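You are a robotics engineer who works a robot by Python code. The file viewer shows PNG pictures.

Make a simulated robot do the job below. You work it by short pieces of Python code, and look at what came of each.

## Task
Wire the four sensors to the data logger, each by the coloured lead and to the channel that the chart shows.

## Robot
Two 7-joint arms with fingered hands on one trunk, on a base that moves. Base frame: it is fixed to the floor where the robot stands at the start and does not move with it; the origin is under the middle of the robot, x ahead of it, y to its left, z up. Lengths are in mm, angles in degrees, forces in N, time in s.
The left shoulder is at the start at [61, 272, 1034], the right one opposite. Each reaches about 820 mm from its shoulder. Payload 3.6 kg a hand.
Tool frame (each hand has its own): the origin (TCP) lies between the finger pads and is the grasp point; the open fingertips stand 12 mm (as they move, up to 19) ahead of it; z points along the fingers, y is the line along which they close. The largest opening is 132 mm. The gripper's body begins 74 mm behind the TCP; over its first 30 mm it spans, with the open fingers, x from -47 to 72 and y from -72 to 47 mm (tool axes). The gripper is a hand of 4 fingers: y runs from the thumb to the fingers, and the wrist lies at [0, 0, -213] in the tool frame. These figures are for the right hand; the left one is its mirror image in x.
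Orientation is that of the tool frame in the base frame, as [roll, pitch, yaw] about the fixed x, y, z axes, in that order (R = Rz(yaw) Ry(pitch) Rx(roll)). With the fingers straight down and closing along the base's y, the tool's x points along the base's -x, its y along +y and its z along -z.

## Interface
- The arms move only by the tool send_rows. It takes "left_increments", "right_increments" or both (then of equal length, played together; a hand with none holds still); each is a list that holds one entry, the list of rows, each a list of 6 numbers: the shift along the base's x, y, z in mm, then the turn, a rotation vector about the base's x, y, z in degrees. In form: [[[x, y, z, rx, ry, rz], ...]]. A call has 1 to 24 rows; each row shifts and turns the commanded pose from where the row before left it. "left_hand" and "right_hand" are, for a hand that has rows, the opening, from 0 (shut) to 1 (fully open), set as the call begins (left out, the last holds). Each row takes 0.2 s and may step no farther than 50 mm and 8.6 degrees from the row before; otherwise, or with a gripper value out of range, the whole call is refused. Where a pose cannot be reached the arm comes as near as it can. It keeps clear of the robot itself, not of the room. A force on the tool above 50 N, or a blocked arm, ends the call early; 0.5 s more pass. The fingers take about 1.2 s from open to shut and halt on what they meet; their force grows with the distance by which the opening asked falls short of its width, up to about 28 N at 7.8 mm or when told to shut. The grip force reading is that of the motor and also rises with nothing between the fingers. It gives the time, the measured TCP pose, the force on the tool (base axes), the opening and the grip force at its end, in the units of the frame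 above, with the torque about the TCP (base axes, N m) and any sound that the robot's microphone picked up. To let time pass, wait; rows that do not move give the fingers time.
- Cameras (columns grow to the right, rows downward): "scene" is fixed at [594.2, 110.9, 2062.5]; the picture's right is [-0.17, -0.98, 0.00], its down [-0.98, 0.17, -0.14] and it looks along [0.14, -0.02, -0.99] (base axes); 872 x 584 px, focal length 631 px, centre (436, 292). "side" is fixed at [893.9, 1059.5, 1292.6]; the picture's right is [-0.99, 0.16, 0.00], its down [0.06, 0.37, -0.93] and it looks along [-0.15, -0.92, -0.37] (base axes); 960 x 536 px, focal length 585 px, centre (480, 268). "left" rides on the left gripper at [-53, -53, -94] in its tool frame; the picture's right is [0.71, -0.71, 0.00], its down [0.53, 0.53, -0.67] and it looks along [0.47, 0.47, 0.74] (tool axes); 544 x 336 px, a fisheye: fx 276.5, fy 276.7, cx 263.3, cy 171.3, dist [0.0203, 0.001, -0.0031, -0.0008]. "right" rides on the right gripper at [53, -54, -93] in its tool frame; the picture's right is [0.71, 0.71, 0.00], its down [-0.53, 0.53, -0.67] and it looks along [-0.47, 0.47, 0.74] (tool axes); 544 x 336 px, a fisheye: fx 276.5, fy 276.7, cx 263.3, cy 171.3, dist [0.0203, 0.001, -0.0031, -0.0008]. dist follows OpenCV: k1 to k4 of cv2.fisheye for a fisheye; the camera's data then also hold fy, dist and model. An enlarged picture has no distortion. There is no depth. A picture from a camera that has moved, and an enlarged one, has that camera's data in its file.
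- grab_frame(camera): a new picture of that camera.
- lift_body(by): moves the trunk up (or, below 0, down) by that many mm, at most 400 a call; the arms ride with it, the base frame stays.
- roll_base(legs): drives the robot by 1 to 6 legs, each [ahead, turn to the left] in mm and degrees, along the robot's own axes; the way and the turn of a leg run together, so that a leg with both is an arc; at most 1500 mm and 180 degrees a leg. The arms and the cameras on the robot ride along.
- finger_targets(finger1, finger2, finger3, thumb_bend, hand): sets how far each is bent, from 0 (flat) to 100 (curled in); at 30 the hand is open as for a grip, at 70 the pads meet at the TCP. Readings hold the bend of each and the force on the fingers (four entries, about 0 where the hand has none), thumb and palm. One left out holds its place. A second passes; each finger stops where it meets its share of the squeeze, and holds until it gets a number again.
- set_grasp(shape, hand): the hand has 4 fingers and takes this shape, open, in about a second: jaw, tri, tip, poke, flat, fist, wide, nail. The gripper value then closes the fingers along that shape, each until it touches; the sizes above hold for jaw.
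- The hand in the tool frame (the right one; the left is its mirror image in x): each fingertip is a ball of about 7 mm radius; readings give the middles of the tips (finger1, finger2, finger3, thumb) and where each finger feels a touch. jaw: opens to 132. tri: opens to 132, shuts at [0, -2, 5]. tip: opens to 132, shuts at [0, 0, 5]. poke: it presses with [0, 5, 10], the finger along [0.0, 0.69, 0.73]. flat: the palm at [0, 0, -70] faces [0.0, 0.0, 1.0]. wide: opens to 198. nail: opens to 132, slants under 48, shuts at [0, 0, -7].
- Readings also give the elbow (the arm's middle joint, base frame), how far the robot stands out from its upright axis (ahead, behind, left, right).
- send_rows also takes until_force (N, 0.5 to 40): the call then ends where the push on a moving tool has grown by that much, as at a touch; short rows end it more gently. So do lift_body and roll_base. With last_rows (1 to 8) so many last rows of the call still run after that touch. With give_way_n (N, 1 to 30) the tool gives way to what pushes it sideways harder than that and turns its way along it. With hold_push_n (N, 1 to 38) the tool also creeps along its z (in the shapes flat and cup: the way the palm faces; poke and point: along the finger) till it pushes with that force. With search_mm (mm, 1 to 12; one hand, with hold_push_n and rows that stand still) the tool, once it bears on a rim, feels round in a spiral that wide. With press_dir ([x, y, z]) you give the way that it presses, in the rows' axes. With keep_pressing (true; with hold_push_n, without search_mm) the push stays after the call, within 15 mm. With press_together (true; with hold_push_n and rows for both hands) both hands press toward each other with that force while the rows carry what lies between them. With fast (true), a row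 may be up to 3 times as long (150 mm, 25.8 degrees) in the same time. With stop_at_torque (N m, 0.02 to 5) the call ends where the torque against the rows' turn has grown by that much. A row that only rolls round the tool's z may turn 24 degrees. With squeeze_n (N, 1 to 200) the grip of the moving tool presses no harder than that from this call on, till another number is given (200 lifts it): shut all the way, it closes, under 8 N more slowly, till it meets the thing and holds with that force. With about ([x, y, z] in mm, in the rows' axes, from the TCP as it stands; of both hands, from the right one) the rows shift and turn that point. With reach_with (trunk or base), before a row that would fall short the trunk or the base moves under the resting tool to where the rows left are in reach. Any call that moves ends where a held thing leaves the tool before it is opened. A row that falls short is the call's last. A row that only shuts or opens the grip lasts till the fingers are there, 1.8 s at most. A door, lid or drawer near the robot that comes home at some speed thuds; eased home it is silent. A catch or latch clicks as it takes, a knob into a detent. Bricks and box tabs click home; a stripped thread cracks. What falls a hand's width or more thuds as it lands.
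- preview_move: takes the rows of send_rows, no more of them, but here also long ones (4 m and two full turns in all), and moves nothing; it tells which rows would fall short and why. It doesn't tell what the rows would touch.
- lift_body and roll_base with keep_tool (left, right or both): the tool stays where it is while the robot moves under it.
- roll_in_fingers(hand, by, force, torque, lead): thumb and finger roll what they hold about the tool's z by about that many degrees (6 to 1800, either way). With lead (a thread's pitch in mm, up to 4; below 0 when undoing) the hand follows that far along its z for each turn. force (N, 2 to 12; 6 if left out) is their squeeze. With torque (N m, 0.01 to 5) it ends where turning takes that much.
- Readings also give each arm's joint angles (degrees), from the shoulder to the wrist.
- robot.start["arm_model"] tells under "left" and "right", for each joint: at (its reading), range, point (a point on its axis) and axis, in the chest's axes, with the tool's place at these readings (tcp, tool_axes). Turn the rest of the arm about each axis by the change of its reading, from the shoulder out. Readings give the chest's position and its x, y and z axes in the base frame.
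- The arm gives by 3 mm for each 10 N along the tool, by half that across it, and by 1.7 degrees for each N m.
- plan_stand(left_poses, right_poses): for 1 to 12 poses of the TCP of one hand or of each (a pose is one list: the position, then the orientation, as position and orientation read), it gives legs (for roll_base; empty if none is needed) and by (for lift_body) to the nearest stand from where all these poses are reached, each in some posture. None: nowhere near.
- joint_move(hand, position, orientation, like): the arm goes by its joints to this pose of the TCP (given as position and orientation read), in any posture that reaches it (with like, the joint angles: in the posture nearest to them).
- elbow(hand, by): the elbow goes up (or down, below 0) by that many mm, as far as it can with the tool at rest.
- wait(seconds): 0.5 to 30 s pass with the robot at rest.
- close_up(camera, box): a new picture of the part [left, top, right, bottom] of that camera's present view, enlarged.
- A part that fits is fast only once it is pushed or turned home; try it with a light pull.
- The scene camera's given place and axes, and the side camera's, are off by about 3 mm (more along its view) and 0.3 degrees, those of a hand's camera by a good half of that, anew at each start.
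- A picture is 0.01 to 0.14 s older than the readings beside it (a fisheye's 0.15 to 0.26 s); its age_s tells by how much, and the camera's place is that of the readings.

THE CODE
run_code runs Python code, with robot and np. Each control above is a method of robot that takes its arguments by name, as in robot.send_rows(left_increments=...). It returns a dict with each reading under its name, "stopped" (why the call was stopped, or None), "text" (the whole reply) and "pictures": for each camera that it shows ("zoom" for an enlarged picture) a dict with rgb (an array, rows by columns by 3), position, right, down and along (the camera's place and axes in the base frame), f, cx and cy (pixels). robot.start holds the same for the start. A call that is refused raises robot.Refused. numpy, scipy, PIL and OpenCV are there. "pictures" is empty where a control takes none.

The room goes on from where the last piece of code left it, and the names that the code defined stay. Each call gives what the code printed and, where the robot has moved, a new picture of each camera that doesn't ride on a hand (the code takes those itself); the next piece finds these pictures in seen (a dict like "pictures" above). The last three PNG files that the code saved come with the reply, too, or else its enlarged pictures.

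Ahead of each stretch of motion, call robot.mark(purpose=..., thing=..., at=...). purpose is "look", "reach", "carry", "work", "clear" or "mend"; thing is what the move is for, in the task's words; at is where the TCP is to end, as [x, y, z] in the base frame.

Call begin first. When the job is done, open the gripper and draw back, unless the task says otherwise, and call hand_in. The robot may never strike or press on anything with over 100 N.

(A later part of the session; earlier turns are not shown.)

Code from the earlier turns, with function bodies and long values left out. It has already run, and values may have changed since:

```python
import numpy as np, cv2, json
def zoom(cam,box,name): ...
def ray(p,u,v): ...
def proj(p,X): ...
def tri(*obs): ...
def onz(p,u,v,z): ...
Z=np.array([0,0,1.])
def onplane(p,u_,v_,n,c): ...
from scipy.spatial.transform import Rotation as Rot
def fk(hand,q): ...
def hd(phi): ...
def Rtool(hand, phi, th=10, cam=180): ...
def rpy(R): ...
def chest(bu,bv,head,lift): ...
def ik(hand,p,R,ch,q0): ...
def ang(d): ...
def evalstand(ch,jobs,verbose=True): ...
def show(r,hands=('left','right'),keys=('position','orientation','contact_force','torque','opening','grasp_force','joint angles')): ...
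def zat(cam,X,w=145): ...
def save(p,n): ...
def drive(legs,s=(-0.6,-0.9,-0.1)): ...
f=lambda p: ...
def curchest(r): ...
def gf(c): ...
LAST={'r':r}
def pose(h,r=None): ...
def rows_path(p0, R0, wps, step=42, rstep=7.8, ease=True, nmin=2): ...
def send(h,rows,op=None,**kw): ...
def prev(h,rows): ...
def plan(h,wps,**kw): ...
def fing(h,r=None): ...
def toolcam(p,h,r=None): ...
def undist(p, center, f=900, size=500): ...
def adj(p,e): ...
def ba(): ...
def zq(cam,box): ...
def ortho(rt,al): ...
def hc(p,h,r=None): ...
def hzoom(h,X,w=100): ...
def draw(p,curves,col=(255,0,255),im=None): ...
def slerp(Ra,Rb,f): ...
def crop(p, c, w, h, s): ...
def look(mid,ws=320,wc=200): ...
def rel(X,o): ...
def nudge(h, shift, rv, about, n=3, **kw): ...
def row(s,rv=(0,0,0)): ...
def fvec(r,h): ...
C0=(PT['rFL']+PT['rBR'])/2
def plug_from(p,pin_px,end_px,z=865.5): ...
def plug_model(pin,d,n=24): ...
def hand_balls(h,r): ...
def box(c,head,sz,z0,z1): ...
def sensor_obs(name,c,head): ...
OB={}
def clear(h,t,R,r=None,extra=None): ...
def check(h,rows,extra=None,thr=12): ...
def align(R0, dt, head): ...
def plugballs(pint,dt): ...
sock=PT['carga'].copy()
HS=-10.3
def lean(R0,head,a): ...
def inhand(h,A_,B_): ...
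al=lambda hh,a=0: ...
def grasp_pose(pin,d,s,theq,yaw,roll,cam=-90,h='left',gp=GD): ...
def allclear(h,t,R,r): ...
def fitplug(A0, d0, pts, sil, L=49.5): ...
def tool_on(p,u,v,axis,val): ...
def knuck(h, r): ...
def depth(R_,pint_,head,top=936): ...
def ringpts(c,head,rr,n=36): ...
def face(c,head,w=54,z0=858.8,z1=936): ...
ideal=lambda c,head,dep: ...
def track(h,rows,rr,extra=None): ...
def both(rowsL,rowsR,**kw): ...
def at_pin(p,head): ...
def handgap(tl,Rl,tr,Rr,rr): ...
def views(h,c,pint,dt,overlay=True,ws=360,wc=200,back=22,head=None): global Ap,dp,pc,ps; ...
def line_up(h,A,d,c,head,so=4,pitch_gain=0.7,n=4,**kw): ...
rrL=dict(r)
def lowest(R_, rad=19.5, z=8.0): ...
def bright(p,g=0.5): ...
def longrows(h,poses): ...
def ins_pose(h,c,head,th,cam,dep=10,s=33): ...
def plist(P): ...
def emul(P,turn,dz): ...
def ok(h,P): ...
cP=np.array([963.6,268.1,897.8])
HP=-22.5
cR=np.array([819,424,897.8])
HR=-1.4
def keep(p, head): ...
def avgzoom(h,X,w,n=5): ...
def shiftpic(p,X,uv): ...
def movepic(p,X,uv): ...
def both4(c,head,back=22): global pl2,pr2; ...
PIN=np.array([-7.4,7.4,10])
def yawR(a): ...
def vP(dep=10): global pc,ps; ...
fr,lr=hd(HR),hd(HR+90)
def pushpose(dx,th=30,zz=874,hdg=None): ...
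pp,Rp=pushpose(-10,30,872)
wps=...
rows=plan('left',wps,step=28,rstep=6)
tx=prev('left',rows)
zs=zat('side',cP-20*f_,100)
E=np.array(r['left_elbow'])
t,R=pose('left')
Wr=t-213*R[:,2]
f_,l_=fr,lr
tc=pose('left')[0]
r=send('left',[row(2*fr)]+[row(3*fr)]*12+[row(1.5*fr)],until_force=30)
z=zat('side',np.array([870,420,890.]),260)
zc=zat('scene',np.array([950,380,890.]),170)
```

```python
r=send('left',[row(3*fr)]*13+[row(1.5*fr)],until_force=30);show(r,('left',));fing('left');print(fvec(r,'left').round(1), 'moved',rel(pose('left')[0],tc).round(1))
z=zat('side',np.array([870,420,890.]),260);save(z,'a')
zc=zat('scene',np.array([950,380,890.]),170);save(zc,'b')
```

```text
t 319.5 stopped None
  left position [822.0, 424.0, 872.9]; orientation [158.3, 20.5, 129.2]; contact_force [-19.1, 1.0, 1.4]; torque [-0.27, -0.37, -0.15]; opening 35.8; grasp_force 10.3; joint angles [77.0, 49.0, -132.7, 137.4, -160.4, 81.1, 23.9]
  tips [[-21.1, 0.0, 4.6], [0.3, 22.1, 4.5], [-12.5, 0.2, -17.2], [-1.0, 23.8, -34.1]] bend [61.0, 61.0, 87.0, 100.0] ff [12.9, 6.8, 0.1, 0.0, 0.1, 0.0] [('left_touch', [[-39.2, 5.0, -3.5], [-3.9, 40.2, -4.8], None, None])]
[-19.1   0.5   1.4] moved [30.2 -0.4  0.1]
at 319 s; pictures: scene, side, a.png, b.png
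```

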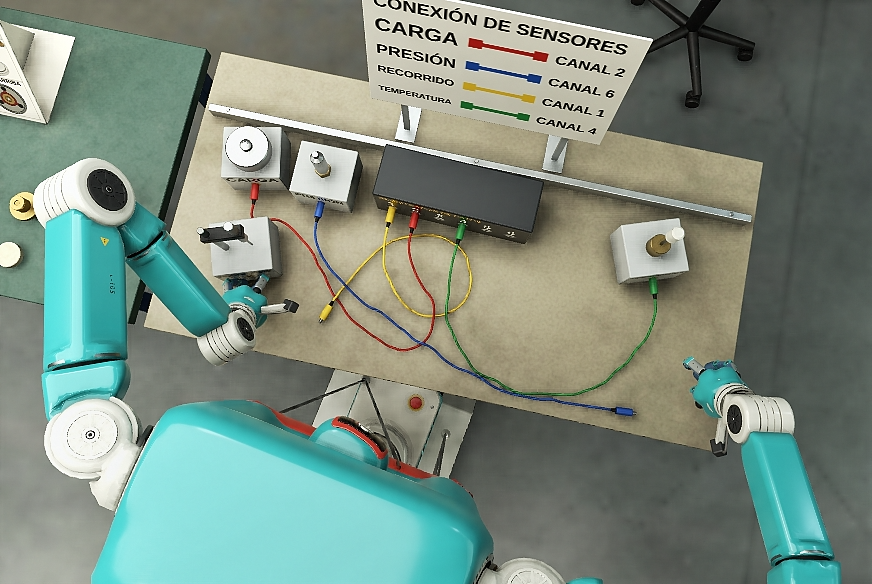

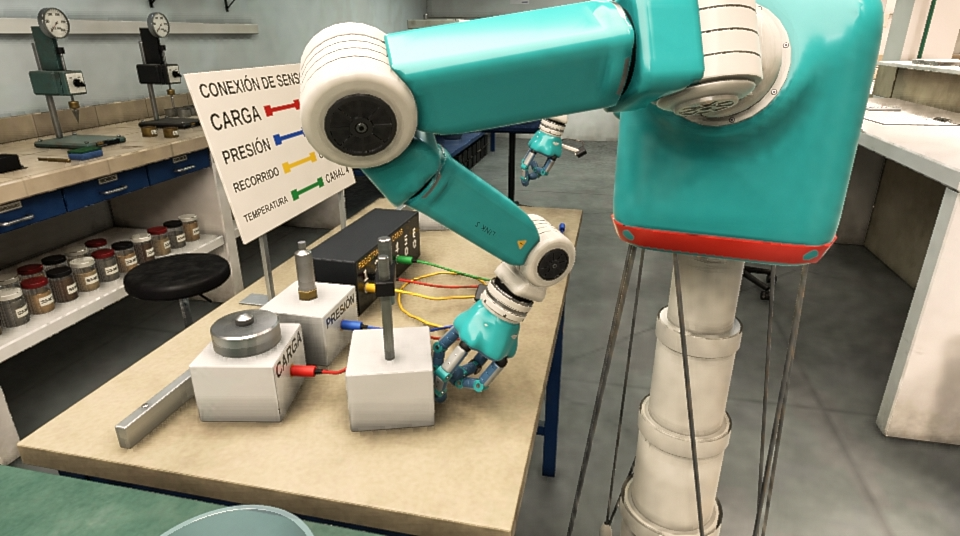

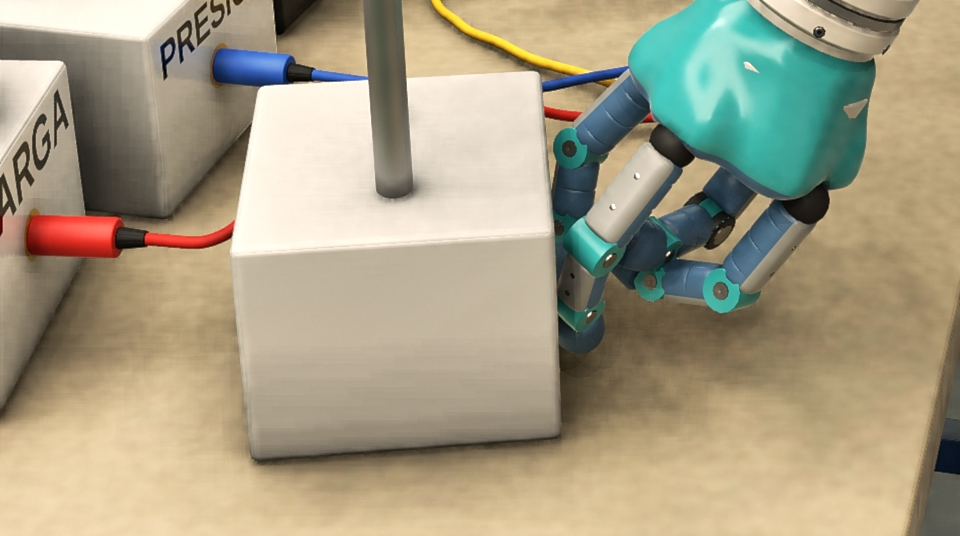

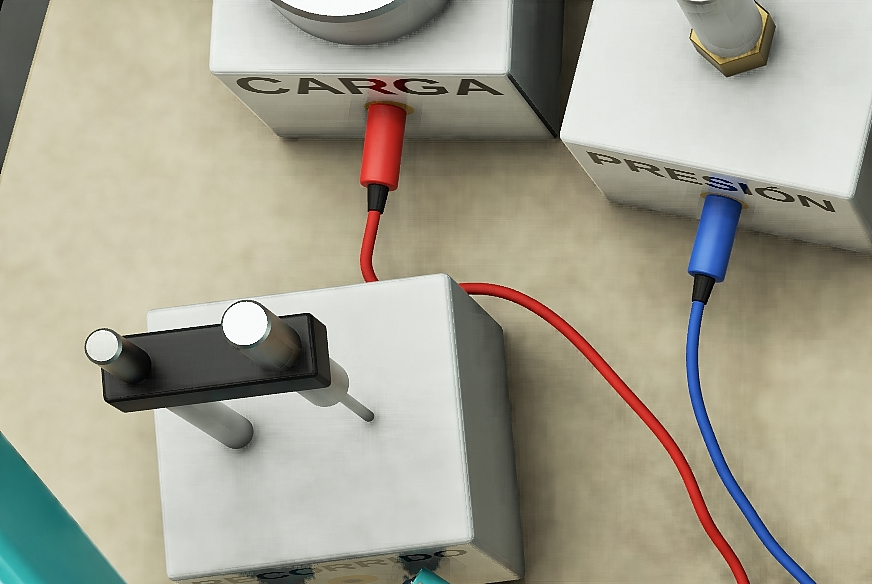

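```python
zs=zat('side',sock-20*hd(HS),100);save(draw(zs,ideal(sock,HS,10)+[ringpts(sock,HS,9)],(0,255,255)),'a')
zc=zat('scene',cR+75*fr+20*Z,150)
C2=np.array([867.75+27,422.25-0.7,936.]);box=[C2+a*49*fr+b*54*lr for a,b in((1,1),(1,-1),(-1,-1),(-1,1),(1,1))]
save(draw(zc,[box,ringpts(cR+27*fr,HR,9)],(0,255,255)),'b')
zy=zat('scene',np.array([760,290,865.]),130);save(zy,'c')
```

```text
at 319 s; pictures: a.png, b.png, c.png
```

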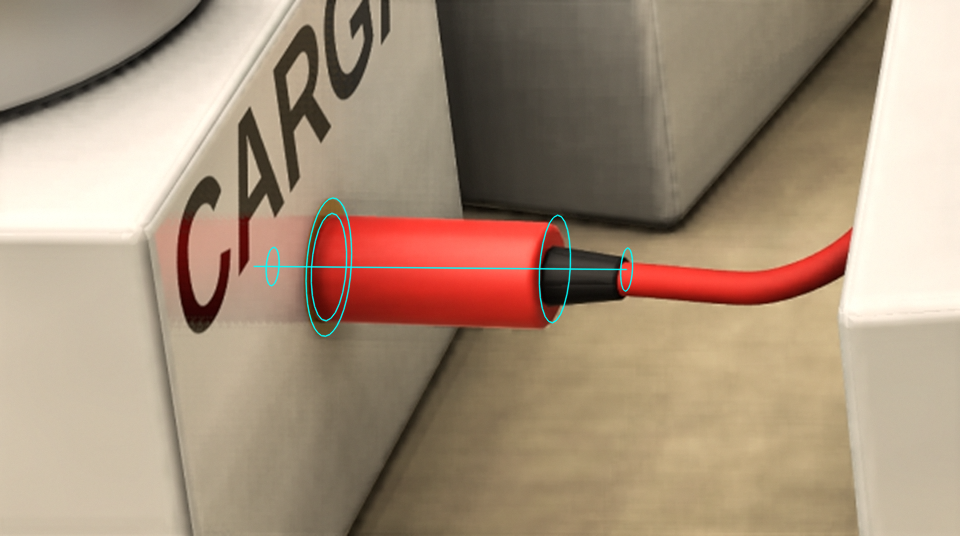

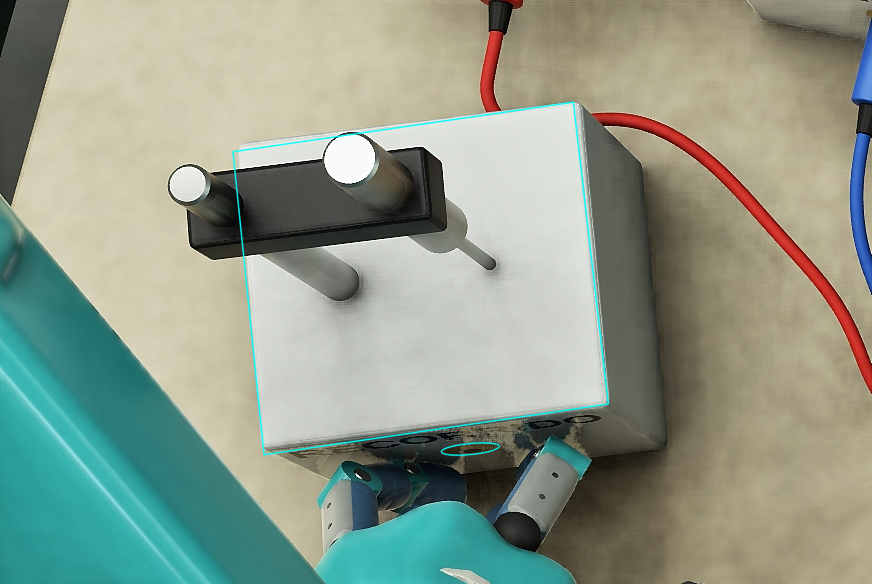

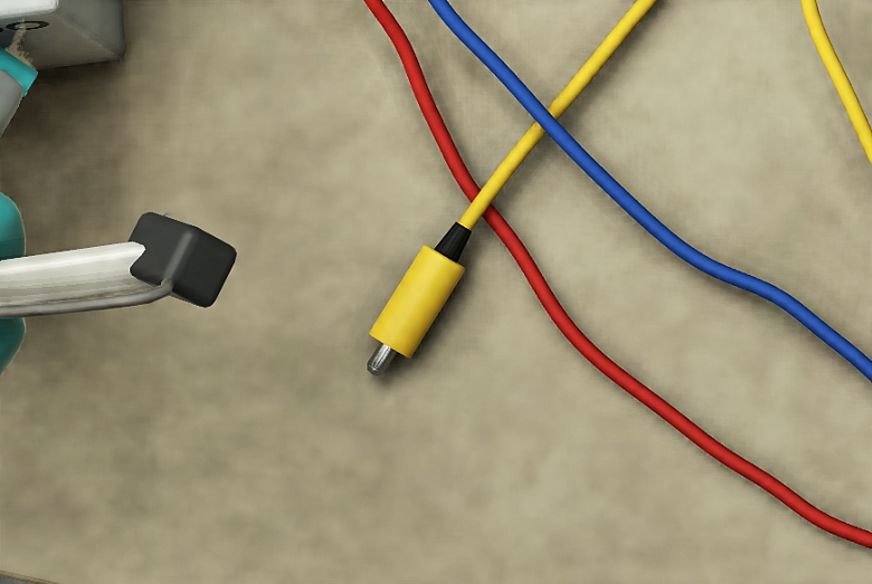

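```python
Q=np.array([onz(zc,*uv,935.5) for uv in [(238,143),(580,100),(611,404),(264,449)]]);Cn=Q.mean(0)[:2]
HR=np.mean([ang(Q[0]-Q[3]),ang(Q[1]-Q[2]),ang(Q[0]-Q[1])-90,ang(Q[3]-Q[2])-90]);fr,lr=hd(HR),hd(HR+90)
print(Cn.round(1),HR.round(1),'from start',(Cn-C0[:2]).round(1),np.linalg.norm(Cn-C0[:2]).round(1),[np.linalg.norm(Q[i]-Q[i-1]).round(1) for i in range(4)])
cR=np.r_[Cn,897.8]-49*fr;print(cR.round(1))
old=np.array(OB['rec'][0])
for k in [k for k in OB if k.startswith('rec')]:
    o=OB[k];off=np.array(o[0])-old;OB[k]=(Cn+(Rot.from_euler('z',HR+1.4,degrees=True).apply(np.r_[off,0]))[:2],HR)+tuple(o[2:])
yl,phy,L=plug_from(zy,(372,374),(464,226));print(yl.round(1),phy,L);fy,ly=hd(phy),hd(phy+90)
for uv in [(490,212),(520,255),(560,320),(600,360)]:
    X=onz(zy,*uv,861.5)-yl;print('red s,l',(-X@fy).round(1),(X@ly).round(1))
Ry=Rtool('left',phy,14,-90);ty=yl-33*fy-Ry@PIN;ty[2]=870;print(ty.round(1),allclear('left',ty,Ry,rrL))
t,R=pose('left')
wps=[(t-26*fr+4*Z,R),(np.array([762,385,905.]),Rtool('left',30,18,-90)),(np.array([758,318,915.]),Rtool('left',95,14,-90)),(ty+[0,0,22],Ry)]
rows=plan('left',wps,step=30,rstep=7.6);tx=prev('left',rows);print(len(rows),tx[:200]);track('left',rows,rrL)
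W2=wps+[(ty,Ry),(ty+[-14,14,36],Rtool('left',phy-10,14,-90)),(np.array([735,360,915.]),Rtool('left',90,14,-90)),(np.array([765,408,905.]),Rtool('left',35,14,-90)),ins_pose('left',cR,HR,14,-90,dep=-15),ins_pose('left',cR,HR,14,-90,dep=25)]
print(ok('left',W2))
```

```text
[896.  420.4] -2.4 from start [-32.6  11.8] 34.7 [np.float64(98.9), np.float64(108.4), np.float64(98.6), np.float64(108.7)]
[847.1 422.5 897.8]
[740.  311.2 865.5] 139.3484128249995 49.42762385549197
red s,l 56.5 3.5
red s,l 50.4 17.5
red s,l 40.3 37.2
red s,l 36.4 53.1
[774.5 281.5 870. ] {}
20 every row is in reach
left fingertips at the last pose, as now bent (base frame): [[783.0, 302.0, 890.0], [763.0, 279.0, 891.0], [787.0, 291.0, 910.0], [768.0, 273.0, 929.0]]
[813. 424. 874.] {'rec': 2.0}
[804. 425. 875.] {'rec': 11.0}
OK
at 319 s; pictures: scene, side
```

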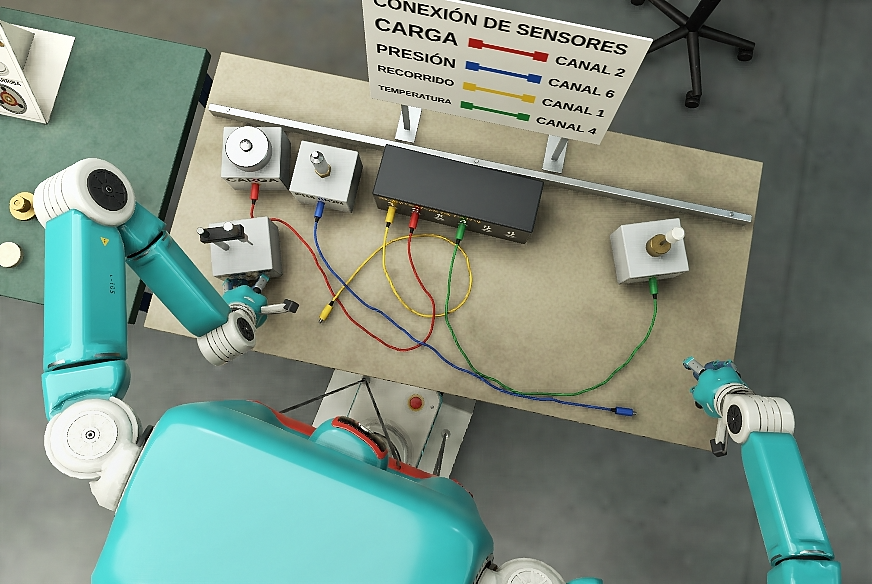

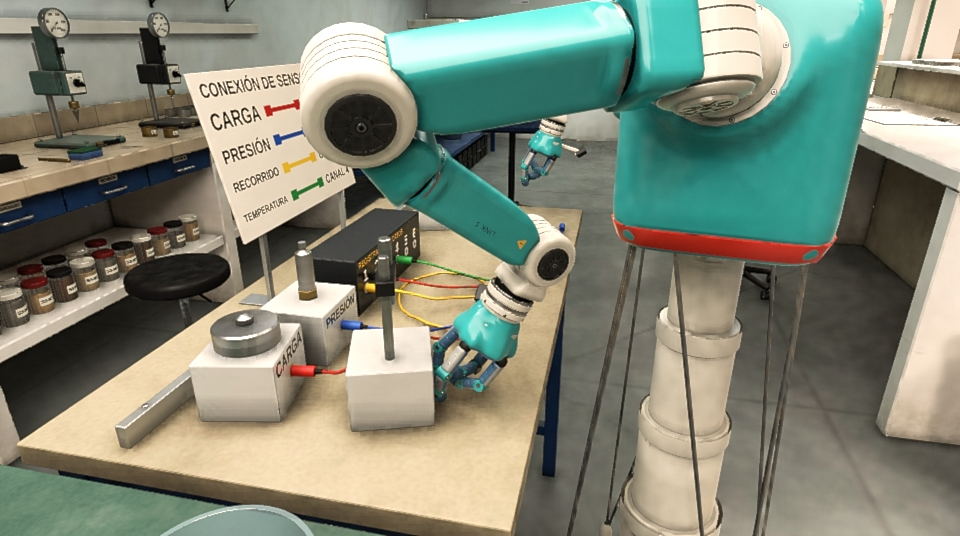

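```python
rows=[row(-10.3*fr)]+rows
tx=prev('left',rows);print(tx[:100]);assert tx.startswith('every')
robot.mark(purpose='reach',thing='yellow lead, free plug',at=ty.round(0).tolist())
r=send('left',rows);show(r,('left',));fing('left')
if r['stopped']: print(r['text'][:300])
p=hzoom('left',yl-25*fy,150);save(draw(p,plug_model(yl,fy),(0,255,255)),'b')
z=zat('side',yl-25*fy+10*Z,110);save(draw(z,plug_model(yl,fy),(0,255,255)),'a')
zc=zat('scene',cR+20*fr,130);save(draw(zc,[ringpts(cR,HR,9)],(0,255,255)),'c')
```

```text
every row is in reach
left fingertips at the last pose, as now bent (base frame): [[772.0, 302.0, 89
t 320.7 stopped stopped in row 4 (left hand): the held thing left the tool; the commanded pose is now the measured one
  left position [803.8, 425.4, 874.2]; orientation [158.1, 20.7, 130.3]; contact_force [-0.3, 0.6, -0.2]; torque [0.01, -0.04, -0.02]; opening 37.3; grasp_force 0.1; joint angles [74.4, 47.0, -131.1, 139.4, -160.1, 86.4, 26.2]
  tips [[-25.4, -0.3, 5.5], [0.2, 24.9, 6.2], [-13.2, -0.9, -17.5], [-1.0, 23.8, -34.1]] bend [59.0, 59.0, 87.0, 100.0] ff [0.0, 0.1, 0.1, 0.1, 0.0, 0.0] []
time_s: 320.7
left_position: [803.8, 425.4, 874.2]
left_orientation: [158.1, 20.7, 130.3]
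left_contact_force: [-0.3, 0.6, -0.2]
left_torque: [0.01, -0.04, -0.02]
left_opening: 37.3
left_grasp_force: 0.1
left_shape: fingers
left_bend: [59.0, 59.0, 87.0, 100.0]
left_finger forces: [0.0, 0.1, 0.1, 0.1,
at 321 s; pictures: scene, side, b.png, a.png, c.png
```

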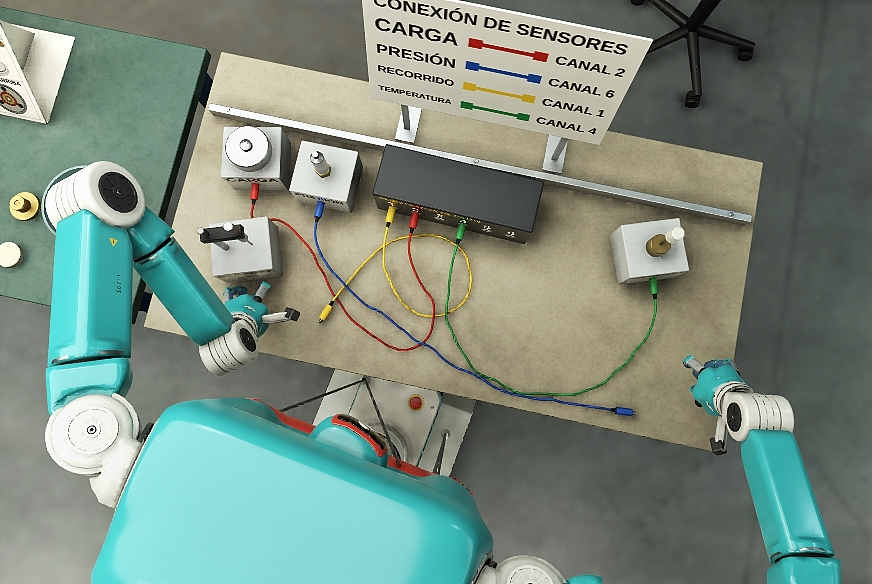

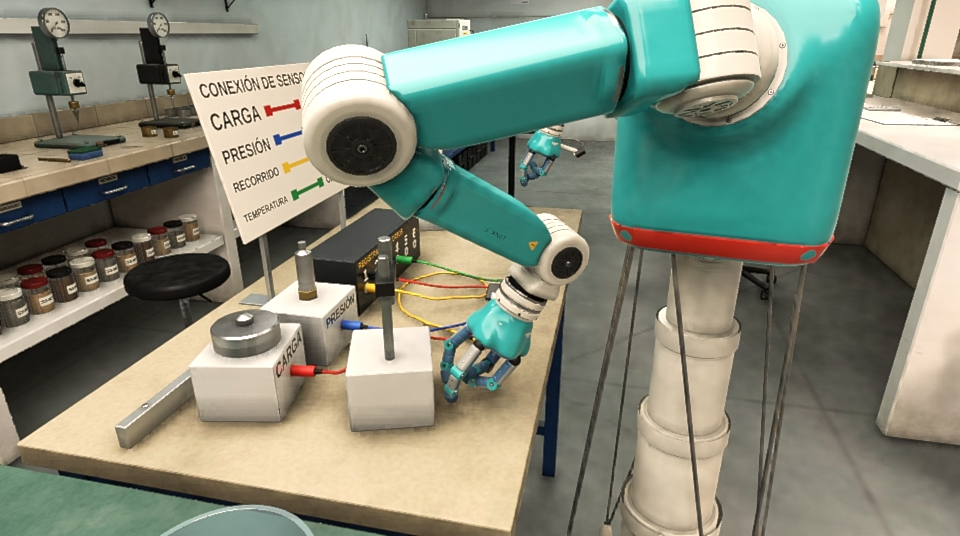

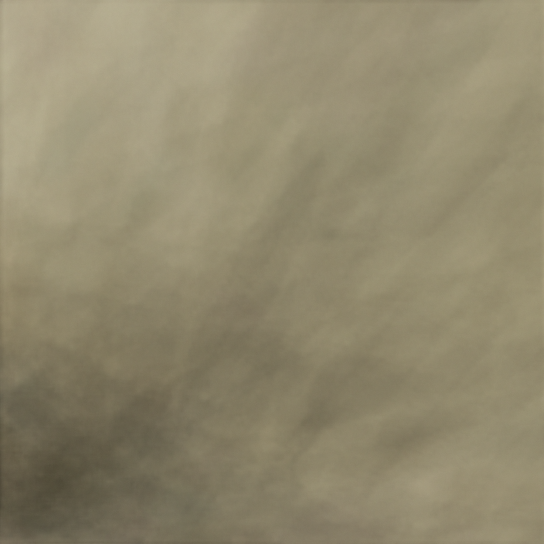

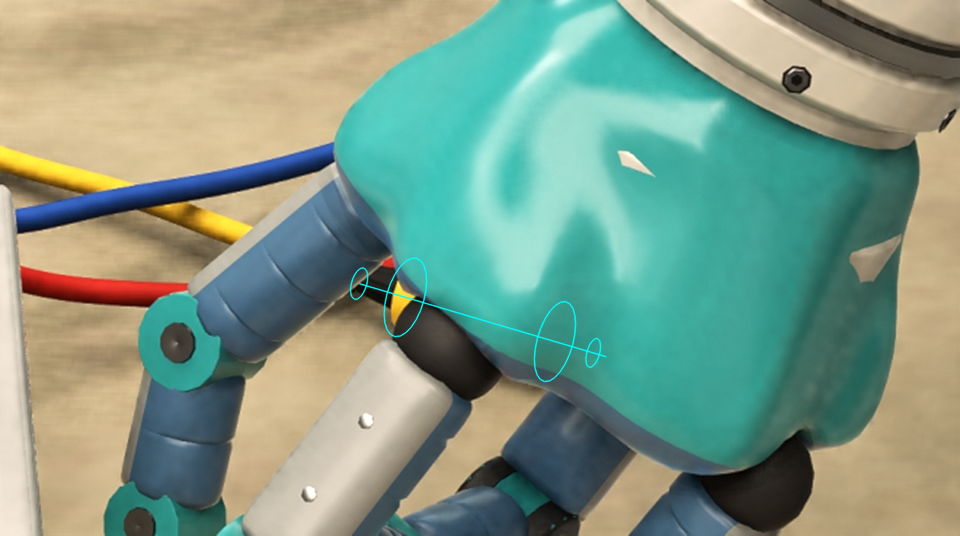

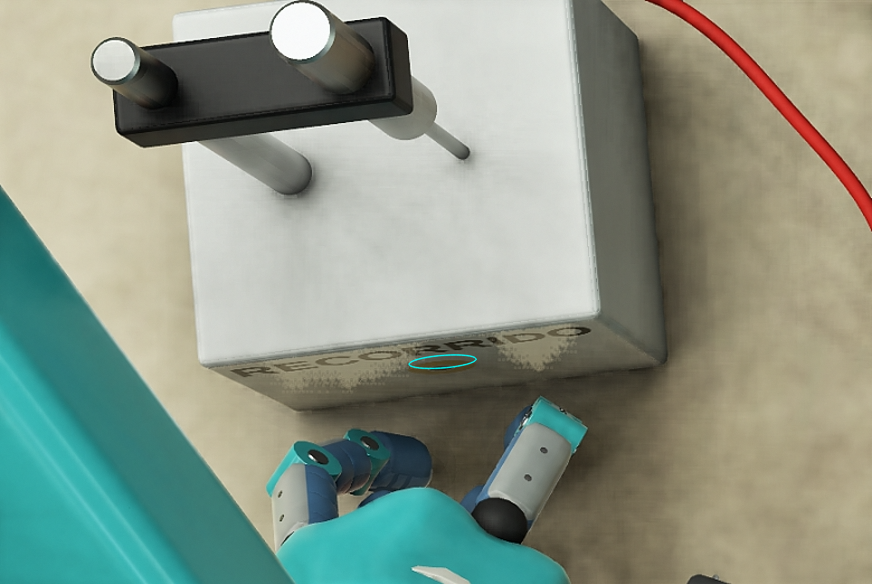

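```python
pRs=hzoom('left',cR,130);save(draw(pRs,[ringpts(cR,HR,9)],(0,255,255)),'c')
t,R=pose('left')
wps=[(np.array([768,390,900.]),Rtool('left',28,19,-90)),(np.array([758,318,915.]),Rtool('left',95,14,-90)),(ty+[0,0,22],Ry)]
rows=plan('left',wps,step=30,rstep=7.6);tx=prev('left',rows);print(len(rows),tx[:200]);track('left',rows,rrL)
assert tx.startswith('every')
r=send('left',rows);show(r,('left',));fing('left')
p=hzoom('left',yl-25*fy,150);save(draw(p,plug_model(yl,fy),(0,255,255)),'b')
z=zat('side',yl-25*fy+10*Z,110);save(draw(z,plug_model(yl,fy),(0,255,255)),'a')
```

```text
19 every row is in reach
left fingertips at the last pose, as now bent (base frame): [[773.0, 306.0, 892.0], [750.0, 279.0, 891.0], [778.0, 290.0, 912.0], [758.0, 273.0, 930.0]]
[801. 423. 876.] {'rec': 12.6}
[798. 421. 878.] {'rec': 14.4}
t 325.0 stopped None
  left position [775.1, 280.8, 893.1]; orientation [170.0, 9.8, -86.5]; contact_force [0.2, 0.4, 0.5]; torque [-0.03, 0.0, 0.03]; opening 38.0; grasp_force 0.1; joint angles [62.2, 41.8, -82.8, 108.7, -99.8, 80.7, 114.4]
  tips [[-25.4, -0.3, 5.5], [0.2, 24.9, 6.2], [-11.8, 0.5, -17.6], [-1.0, 23.8, -34.1]] bend [59.0, 59.0, 87.0, 100.0] ff [0.0, 0.0, 0.0, 0.0, 0.0, 0.0] []
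at 325 s; pictures: scene, side, c.png, b.png, a.png
```

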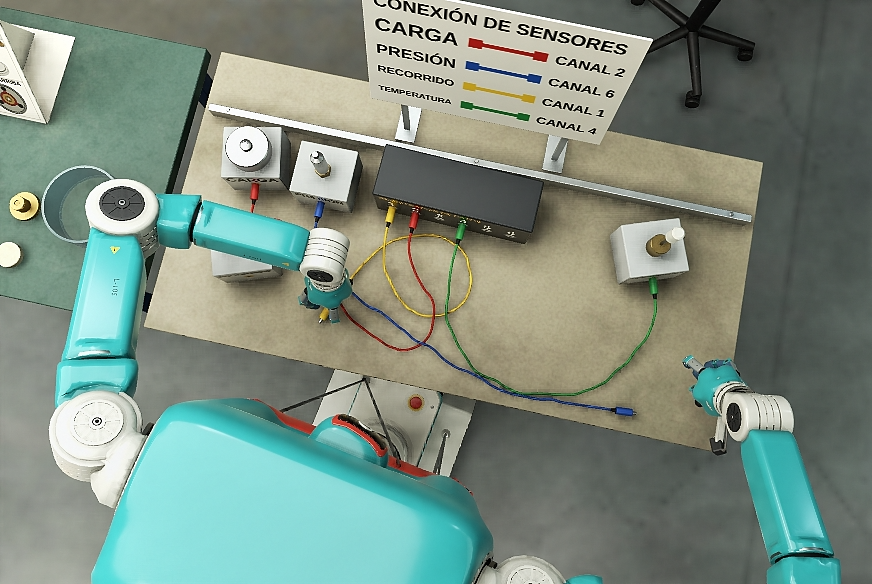

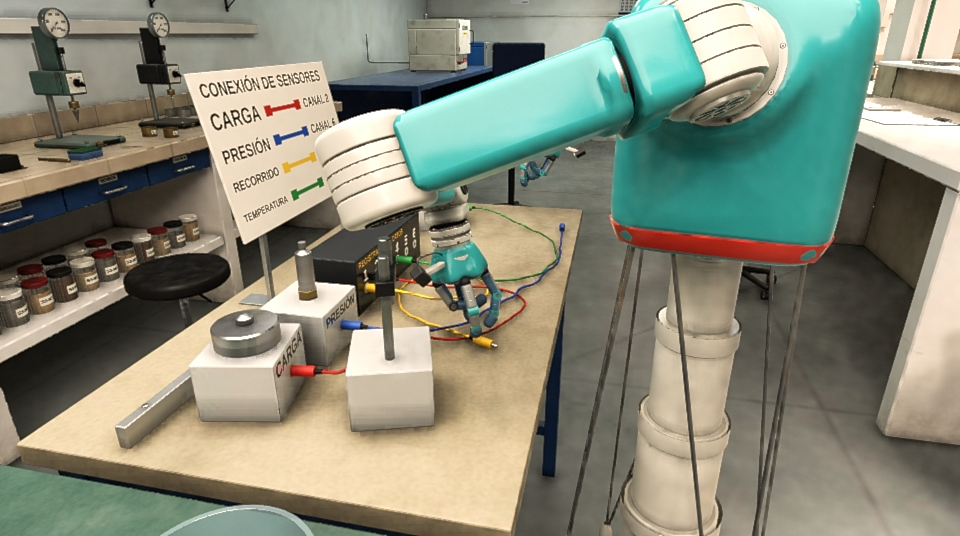

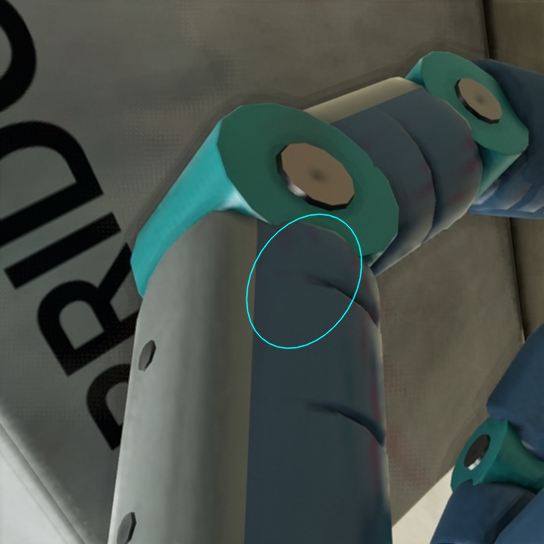

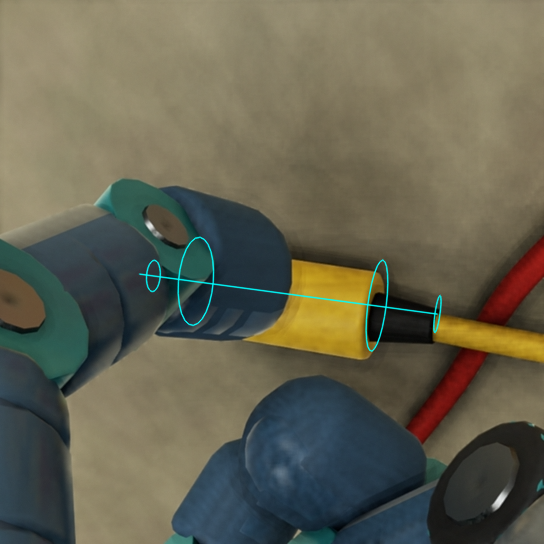

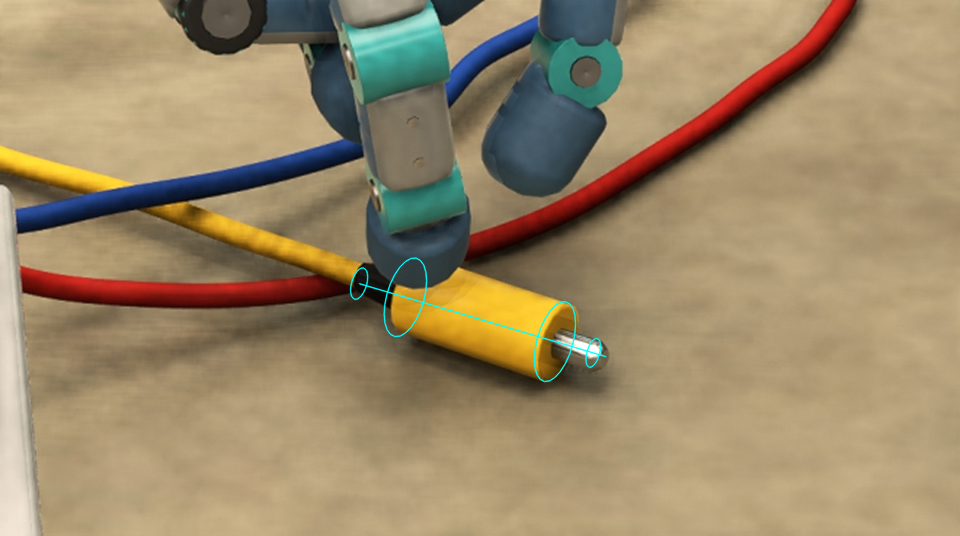

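```python
r=LAST['r'];E=np.array(r['left_elbow']);t,R=pose('left');Wr=t-213*R[:,2];print(E,Wr.round(0))
TOPS=[np.r_[OB['rec post'][0],1068],np.r_[OB['rec probe'][0],1073]]
def armgap(r=None):
    r=r or LAST['r'];E=np.array(r['left_elbow']);t,R=pose('left',r);Wr=t-213*R[:,2];o=[]
    for Q in TOPS:
        s=np.clip((Q-E)@(Wr-E)/np.sum((Wr-E)**2),0,1);X=E+s*(Wr-E);o.append((round(s,2),np.linalg.norm(X-Q).round(0),(X-Q).round(0)))
    return o
print(armgap())
save(zat('side',np.array([880,420,1090.]),260),'a');save(draw(zat('scene',np.array([880,420,1090.]),260),[[q] for q in TOPS]),'b')
print(robot.preview_move(left_increments=[[row([0,0,-23])]])['text'])
```

```text
[ 895.2  512.6 1180.1] [ 814.  247. 1100.]
[(np.float64(0.32), np.float64(92.0), array([-28., -18.,  86.])), (np.float64(0.47), np.float64(80.0), array([-38., -10.,  70.]))]
every row is in reach
left fingertips at the last pose, as now bent (base frame): [[773.0, 306.0, 869.0], [750.0, 279.0, 868.0], [778.0, 290.0, 888.0], [758.0, 273.0, 907.0]]
at 325 s; pictures: scene, side, a.png, b.png
```

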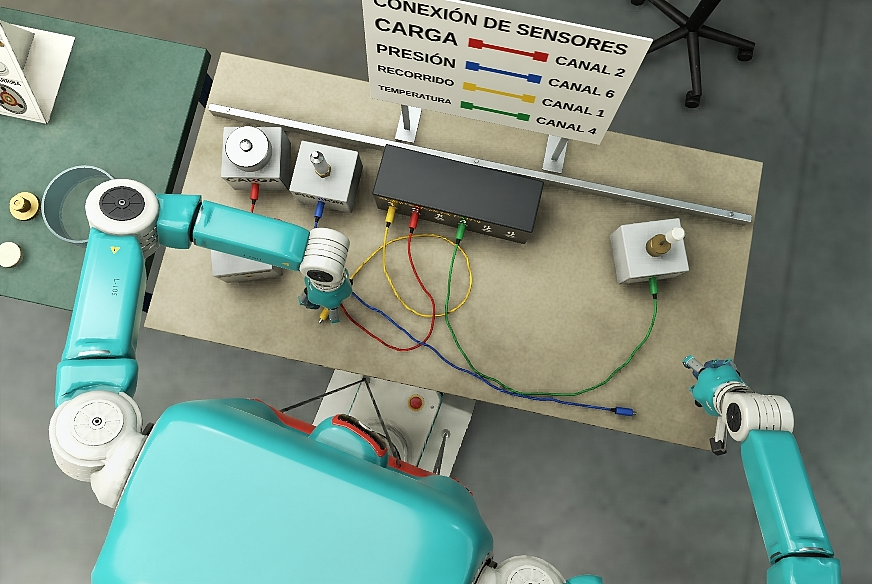

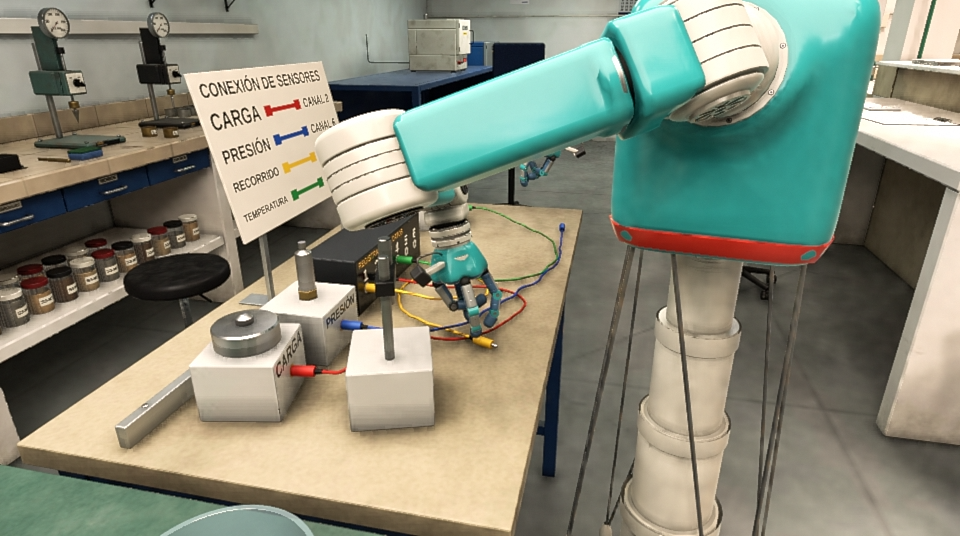

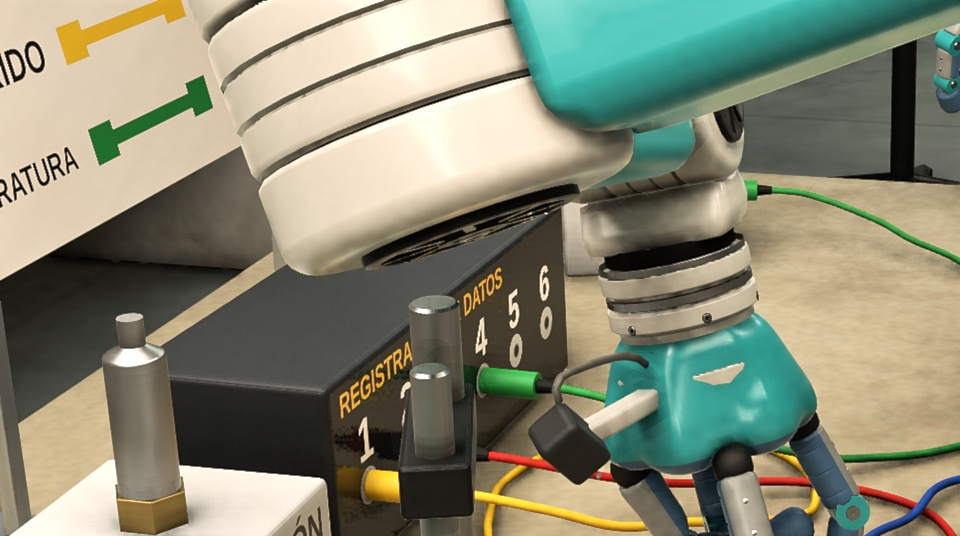

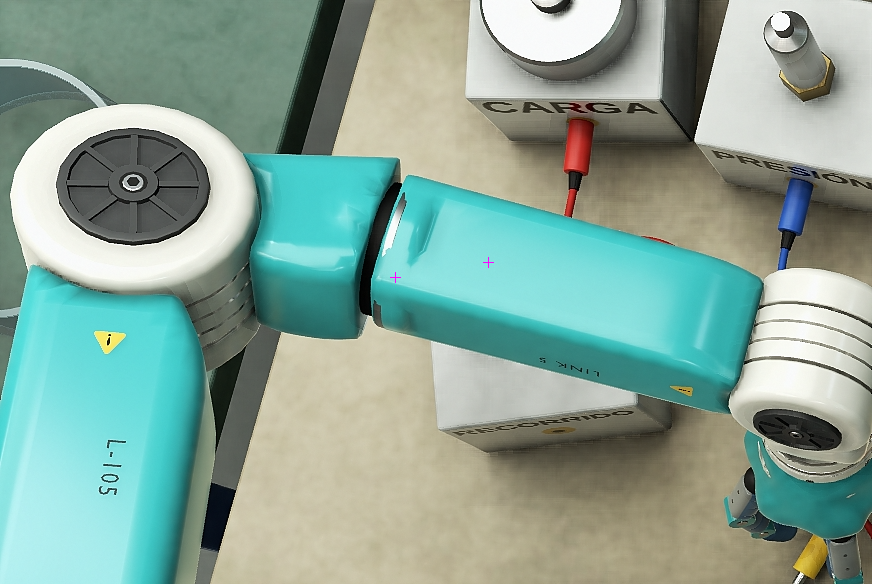

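```python
r=robot.elbow(hand='left',by=60);LAST['r']=r;show(r,('left',));print(r['left_elbow'],armgap())
t,R=pose('left')
p=hzoom('left',yl-25*fy,150);save(draw(p,plug_model(yl,fy),(0,255,255)),'b')
zc=zat('scene',cR+20*fr,100);save(draw(zc,[ringpts(cR,HR,9)],(0,255,255)),'c')
zy=zat('scene',yl-25*fy,100)
tips=[t+R@np.array(x) for x in ([-24.8,0,5.7],[0,24.8,5.7])]
save(draw(zy,plug_model(yl,fy)+[[tips[0]],[tips[1]]],(0,255,255)),'a')
```

```text
t 326.1 stopped None
  left position [775.0, 281.1, 893.1]; orientation [170.0, 9.8, -86.6]; contact_force [-0.2, -0.5, -0.9]; torque [0.02, -0.02, 0.02]; opening 38.1; grasp_force 0.1; joint angles [74.9, 41.4, -98.7, 108.4, -92.5, 67.2, 115.7]
[906.2, 486.7, 1240.5] [(np.float64(0.41), np.float64(131.0), array([-29., -57., 115.])), (np.float64(0.53), np.float64(107.0), array([-38., -40.,  92.]))]
at 326 s; pictures: scene, side, b.png, c.png, a.png
```

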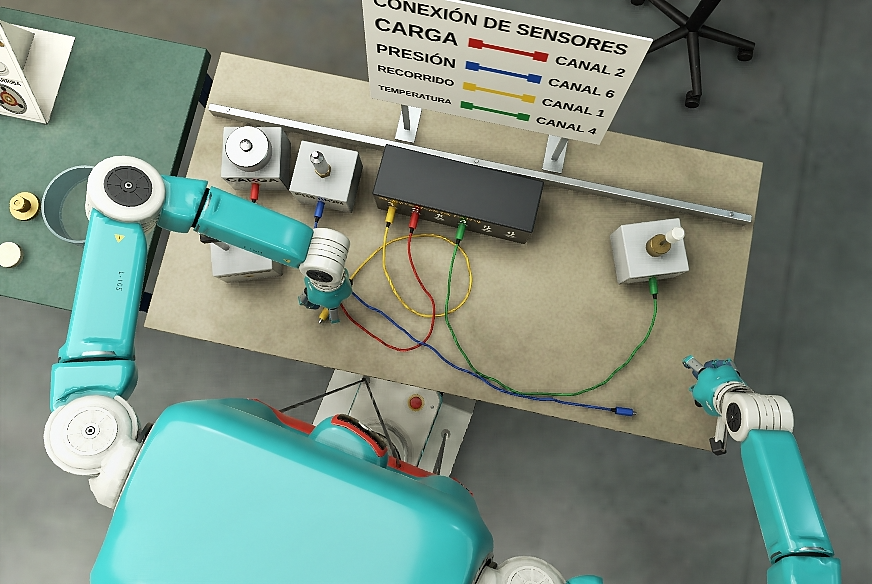

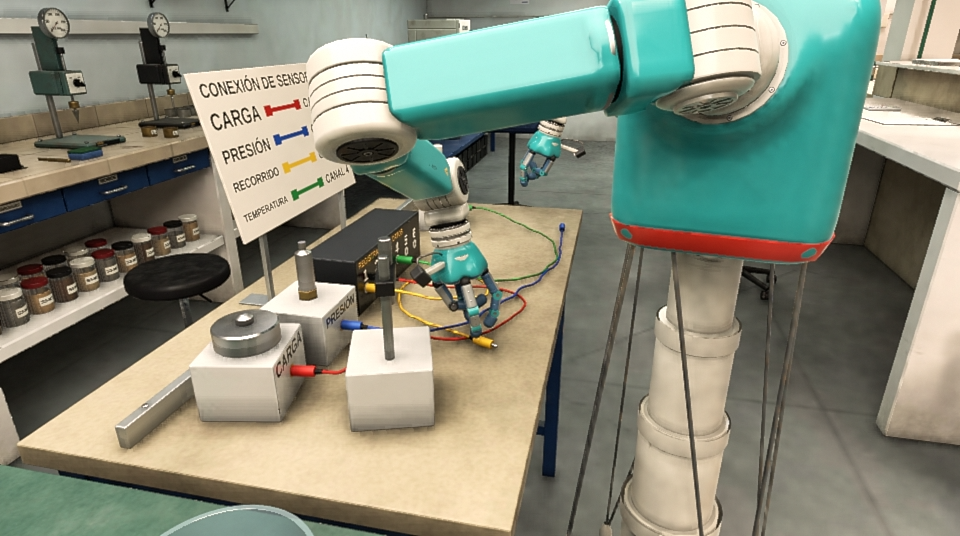

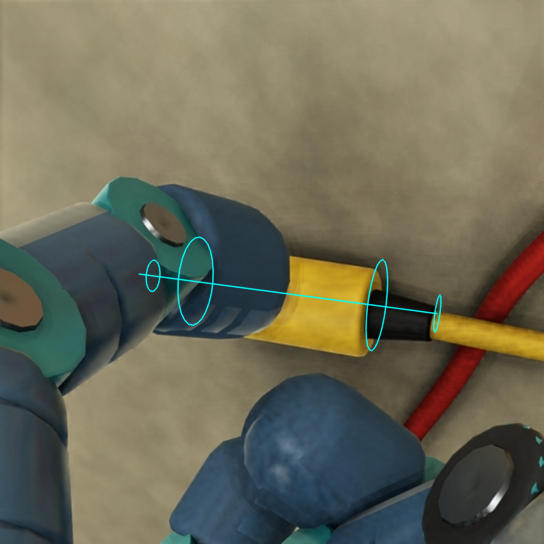

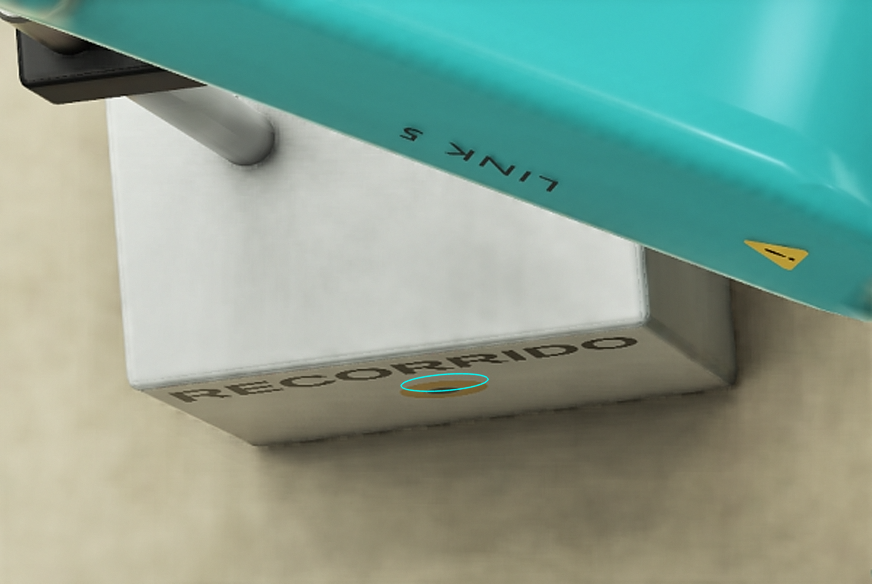

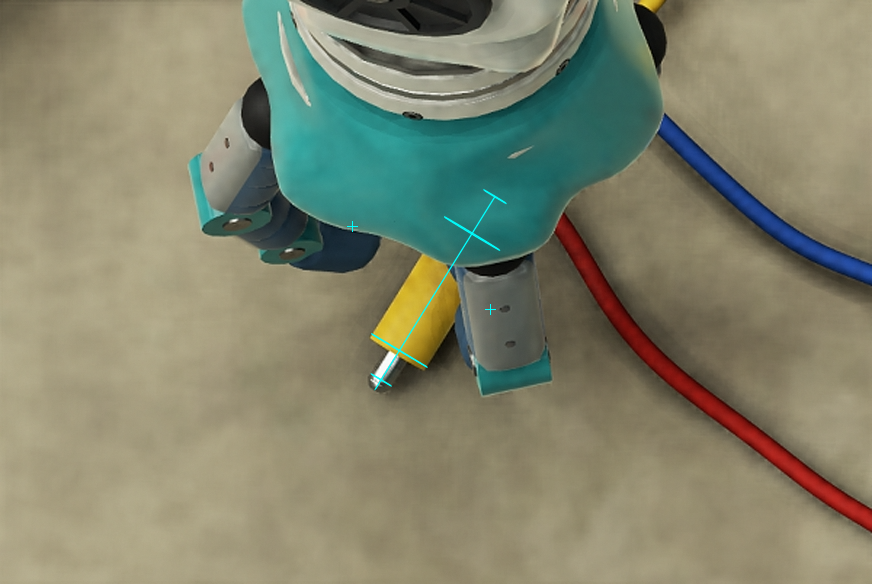

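```python
t,R=pose('left')
sh=ty+[0,0,2]-t+0.6*ly;print(sh)
rows=[row(sh*np.array([.5,.5,.3])),row(sh*np.array([.4,.4,.35])),row(sh*np.array([.1,.1,.25])),row(sh*np.array([0,0,.1]))]
r=send('left',rows);show(r,('left',));print(armgap())
r=send('left',[row([0,0,-1.2])]*8,until_force=1.5);show(r,('left',));fing('left')
t,R=pose('left')
p=hzoom('left',yl-25*fy,150);save(draw(p,plug_model(yl,fy),(0,255,255)),'b')
zy=zat('scene',yl-25*fy,100);tips=[t+R@np.array(x) for x in ([-24.8,0,5.7],[0,24.8,5.7])]
save(draw(zy,plug_model(yl,fy)+[[tips[0]],[tips[1]]],(0,255,255)),'a')
z=zat('side',yl-25*fy+10*Z,110);save(draw(z,plug_model(yl,fy)+[[tips[0]],[tips[1]]],(0,255,255)),'c')
print('tips rel plug',[(((x-yl)@fy).round(1),((x-yl)@ly).round(1)) for x in tips])
```

```text
[ -0.85  -0.08 -21.1 ]
t 327.3 stopped None
  left position [772.8, 281.1, 872.2]; orientation [170.0, 9.8, -86.6]; contact_force [0.2, 0.5, 0.2]; torque [0.03, -0.01, -0.04]; opening 37.6; grasp_force 0.1; joint angles [72.9, 40.0, -99.6, 106.3, -94.4, 66.0, 115.3]
[(np.float64(0.38), np.float64(117.0), array([-29., -51., 101.])), (np.float64(0.51), np.float64(93.0), array([-39., -33.,  78.]))]
t 328.6 stopped stopped in row 4 (left hand): the force on the tool changed by as much as was asked; the commanded pose now lies on the row's line, as far along as the tool got
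  left position [774.3, 279.2, 867.8]; orientation [170.0, 9.8, -86.6]; contact_force [0.2, -0.2, 0.2]; torque [0.02, 0.01, -0.02]; opening 37.1; grasp_force 0.3; joint angles [72.5, 39.5, -99.7, 105.6, -94.6, 65.8, 115.1]
  tips [[-25.4, -0.3, 5.5], [0.5, 26.2, 4.5], [-13.3, 0.4, -17.3], [-1.0, 23.8, -34.1]] bend [59.0, 59.0, 87.0, 100.0] ff [0.6, 0.0, 0.1, 0.1, 0.0, 0.1] [('left_touch', [[-25.1, -4.0, 13.0], None, None, None])]
tips rel plug [(np.float64(-28.5), np.float64(-15.7)), (np.float64(-28.5), np.float64(19.4))]
at 329 s; pictures: scene, side, b.png, a.png, c.png
```

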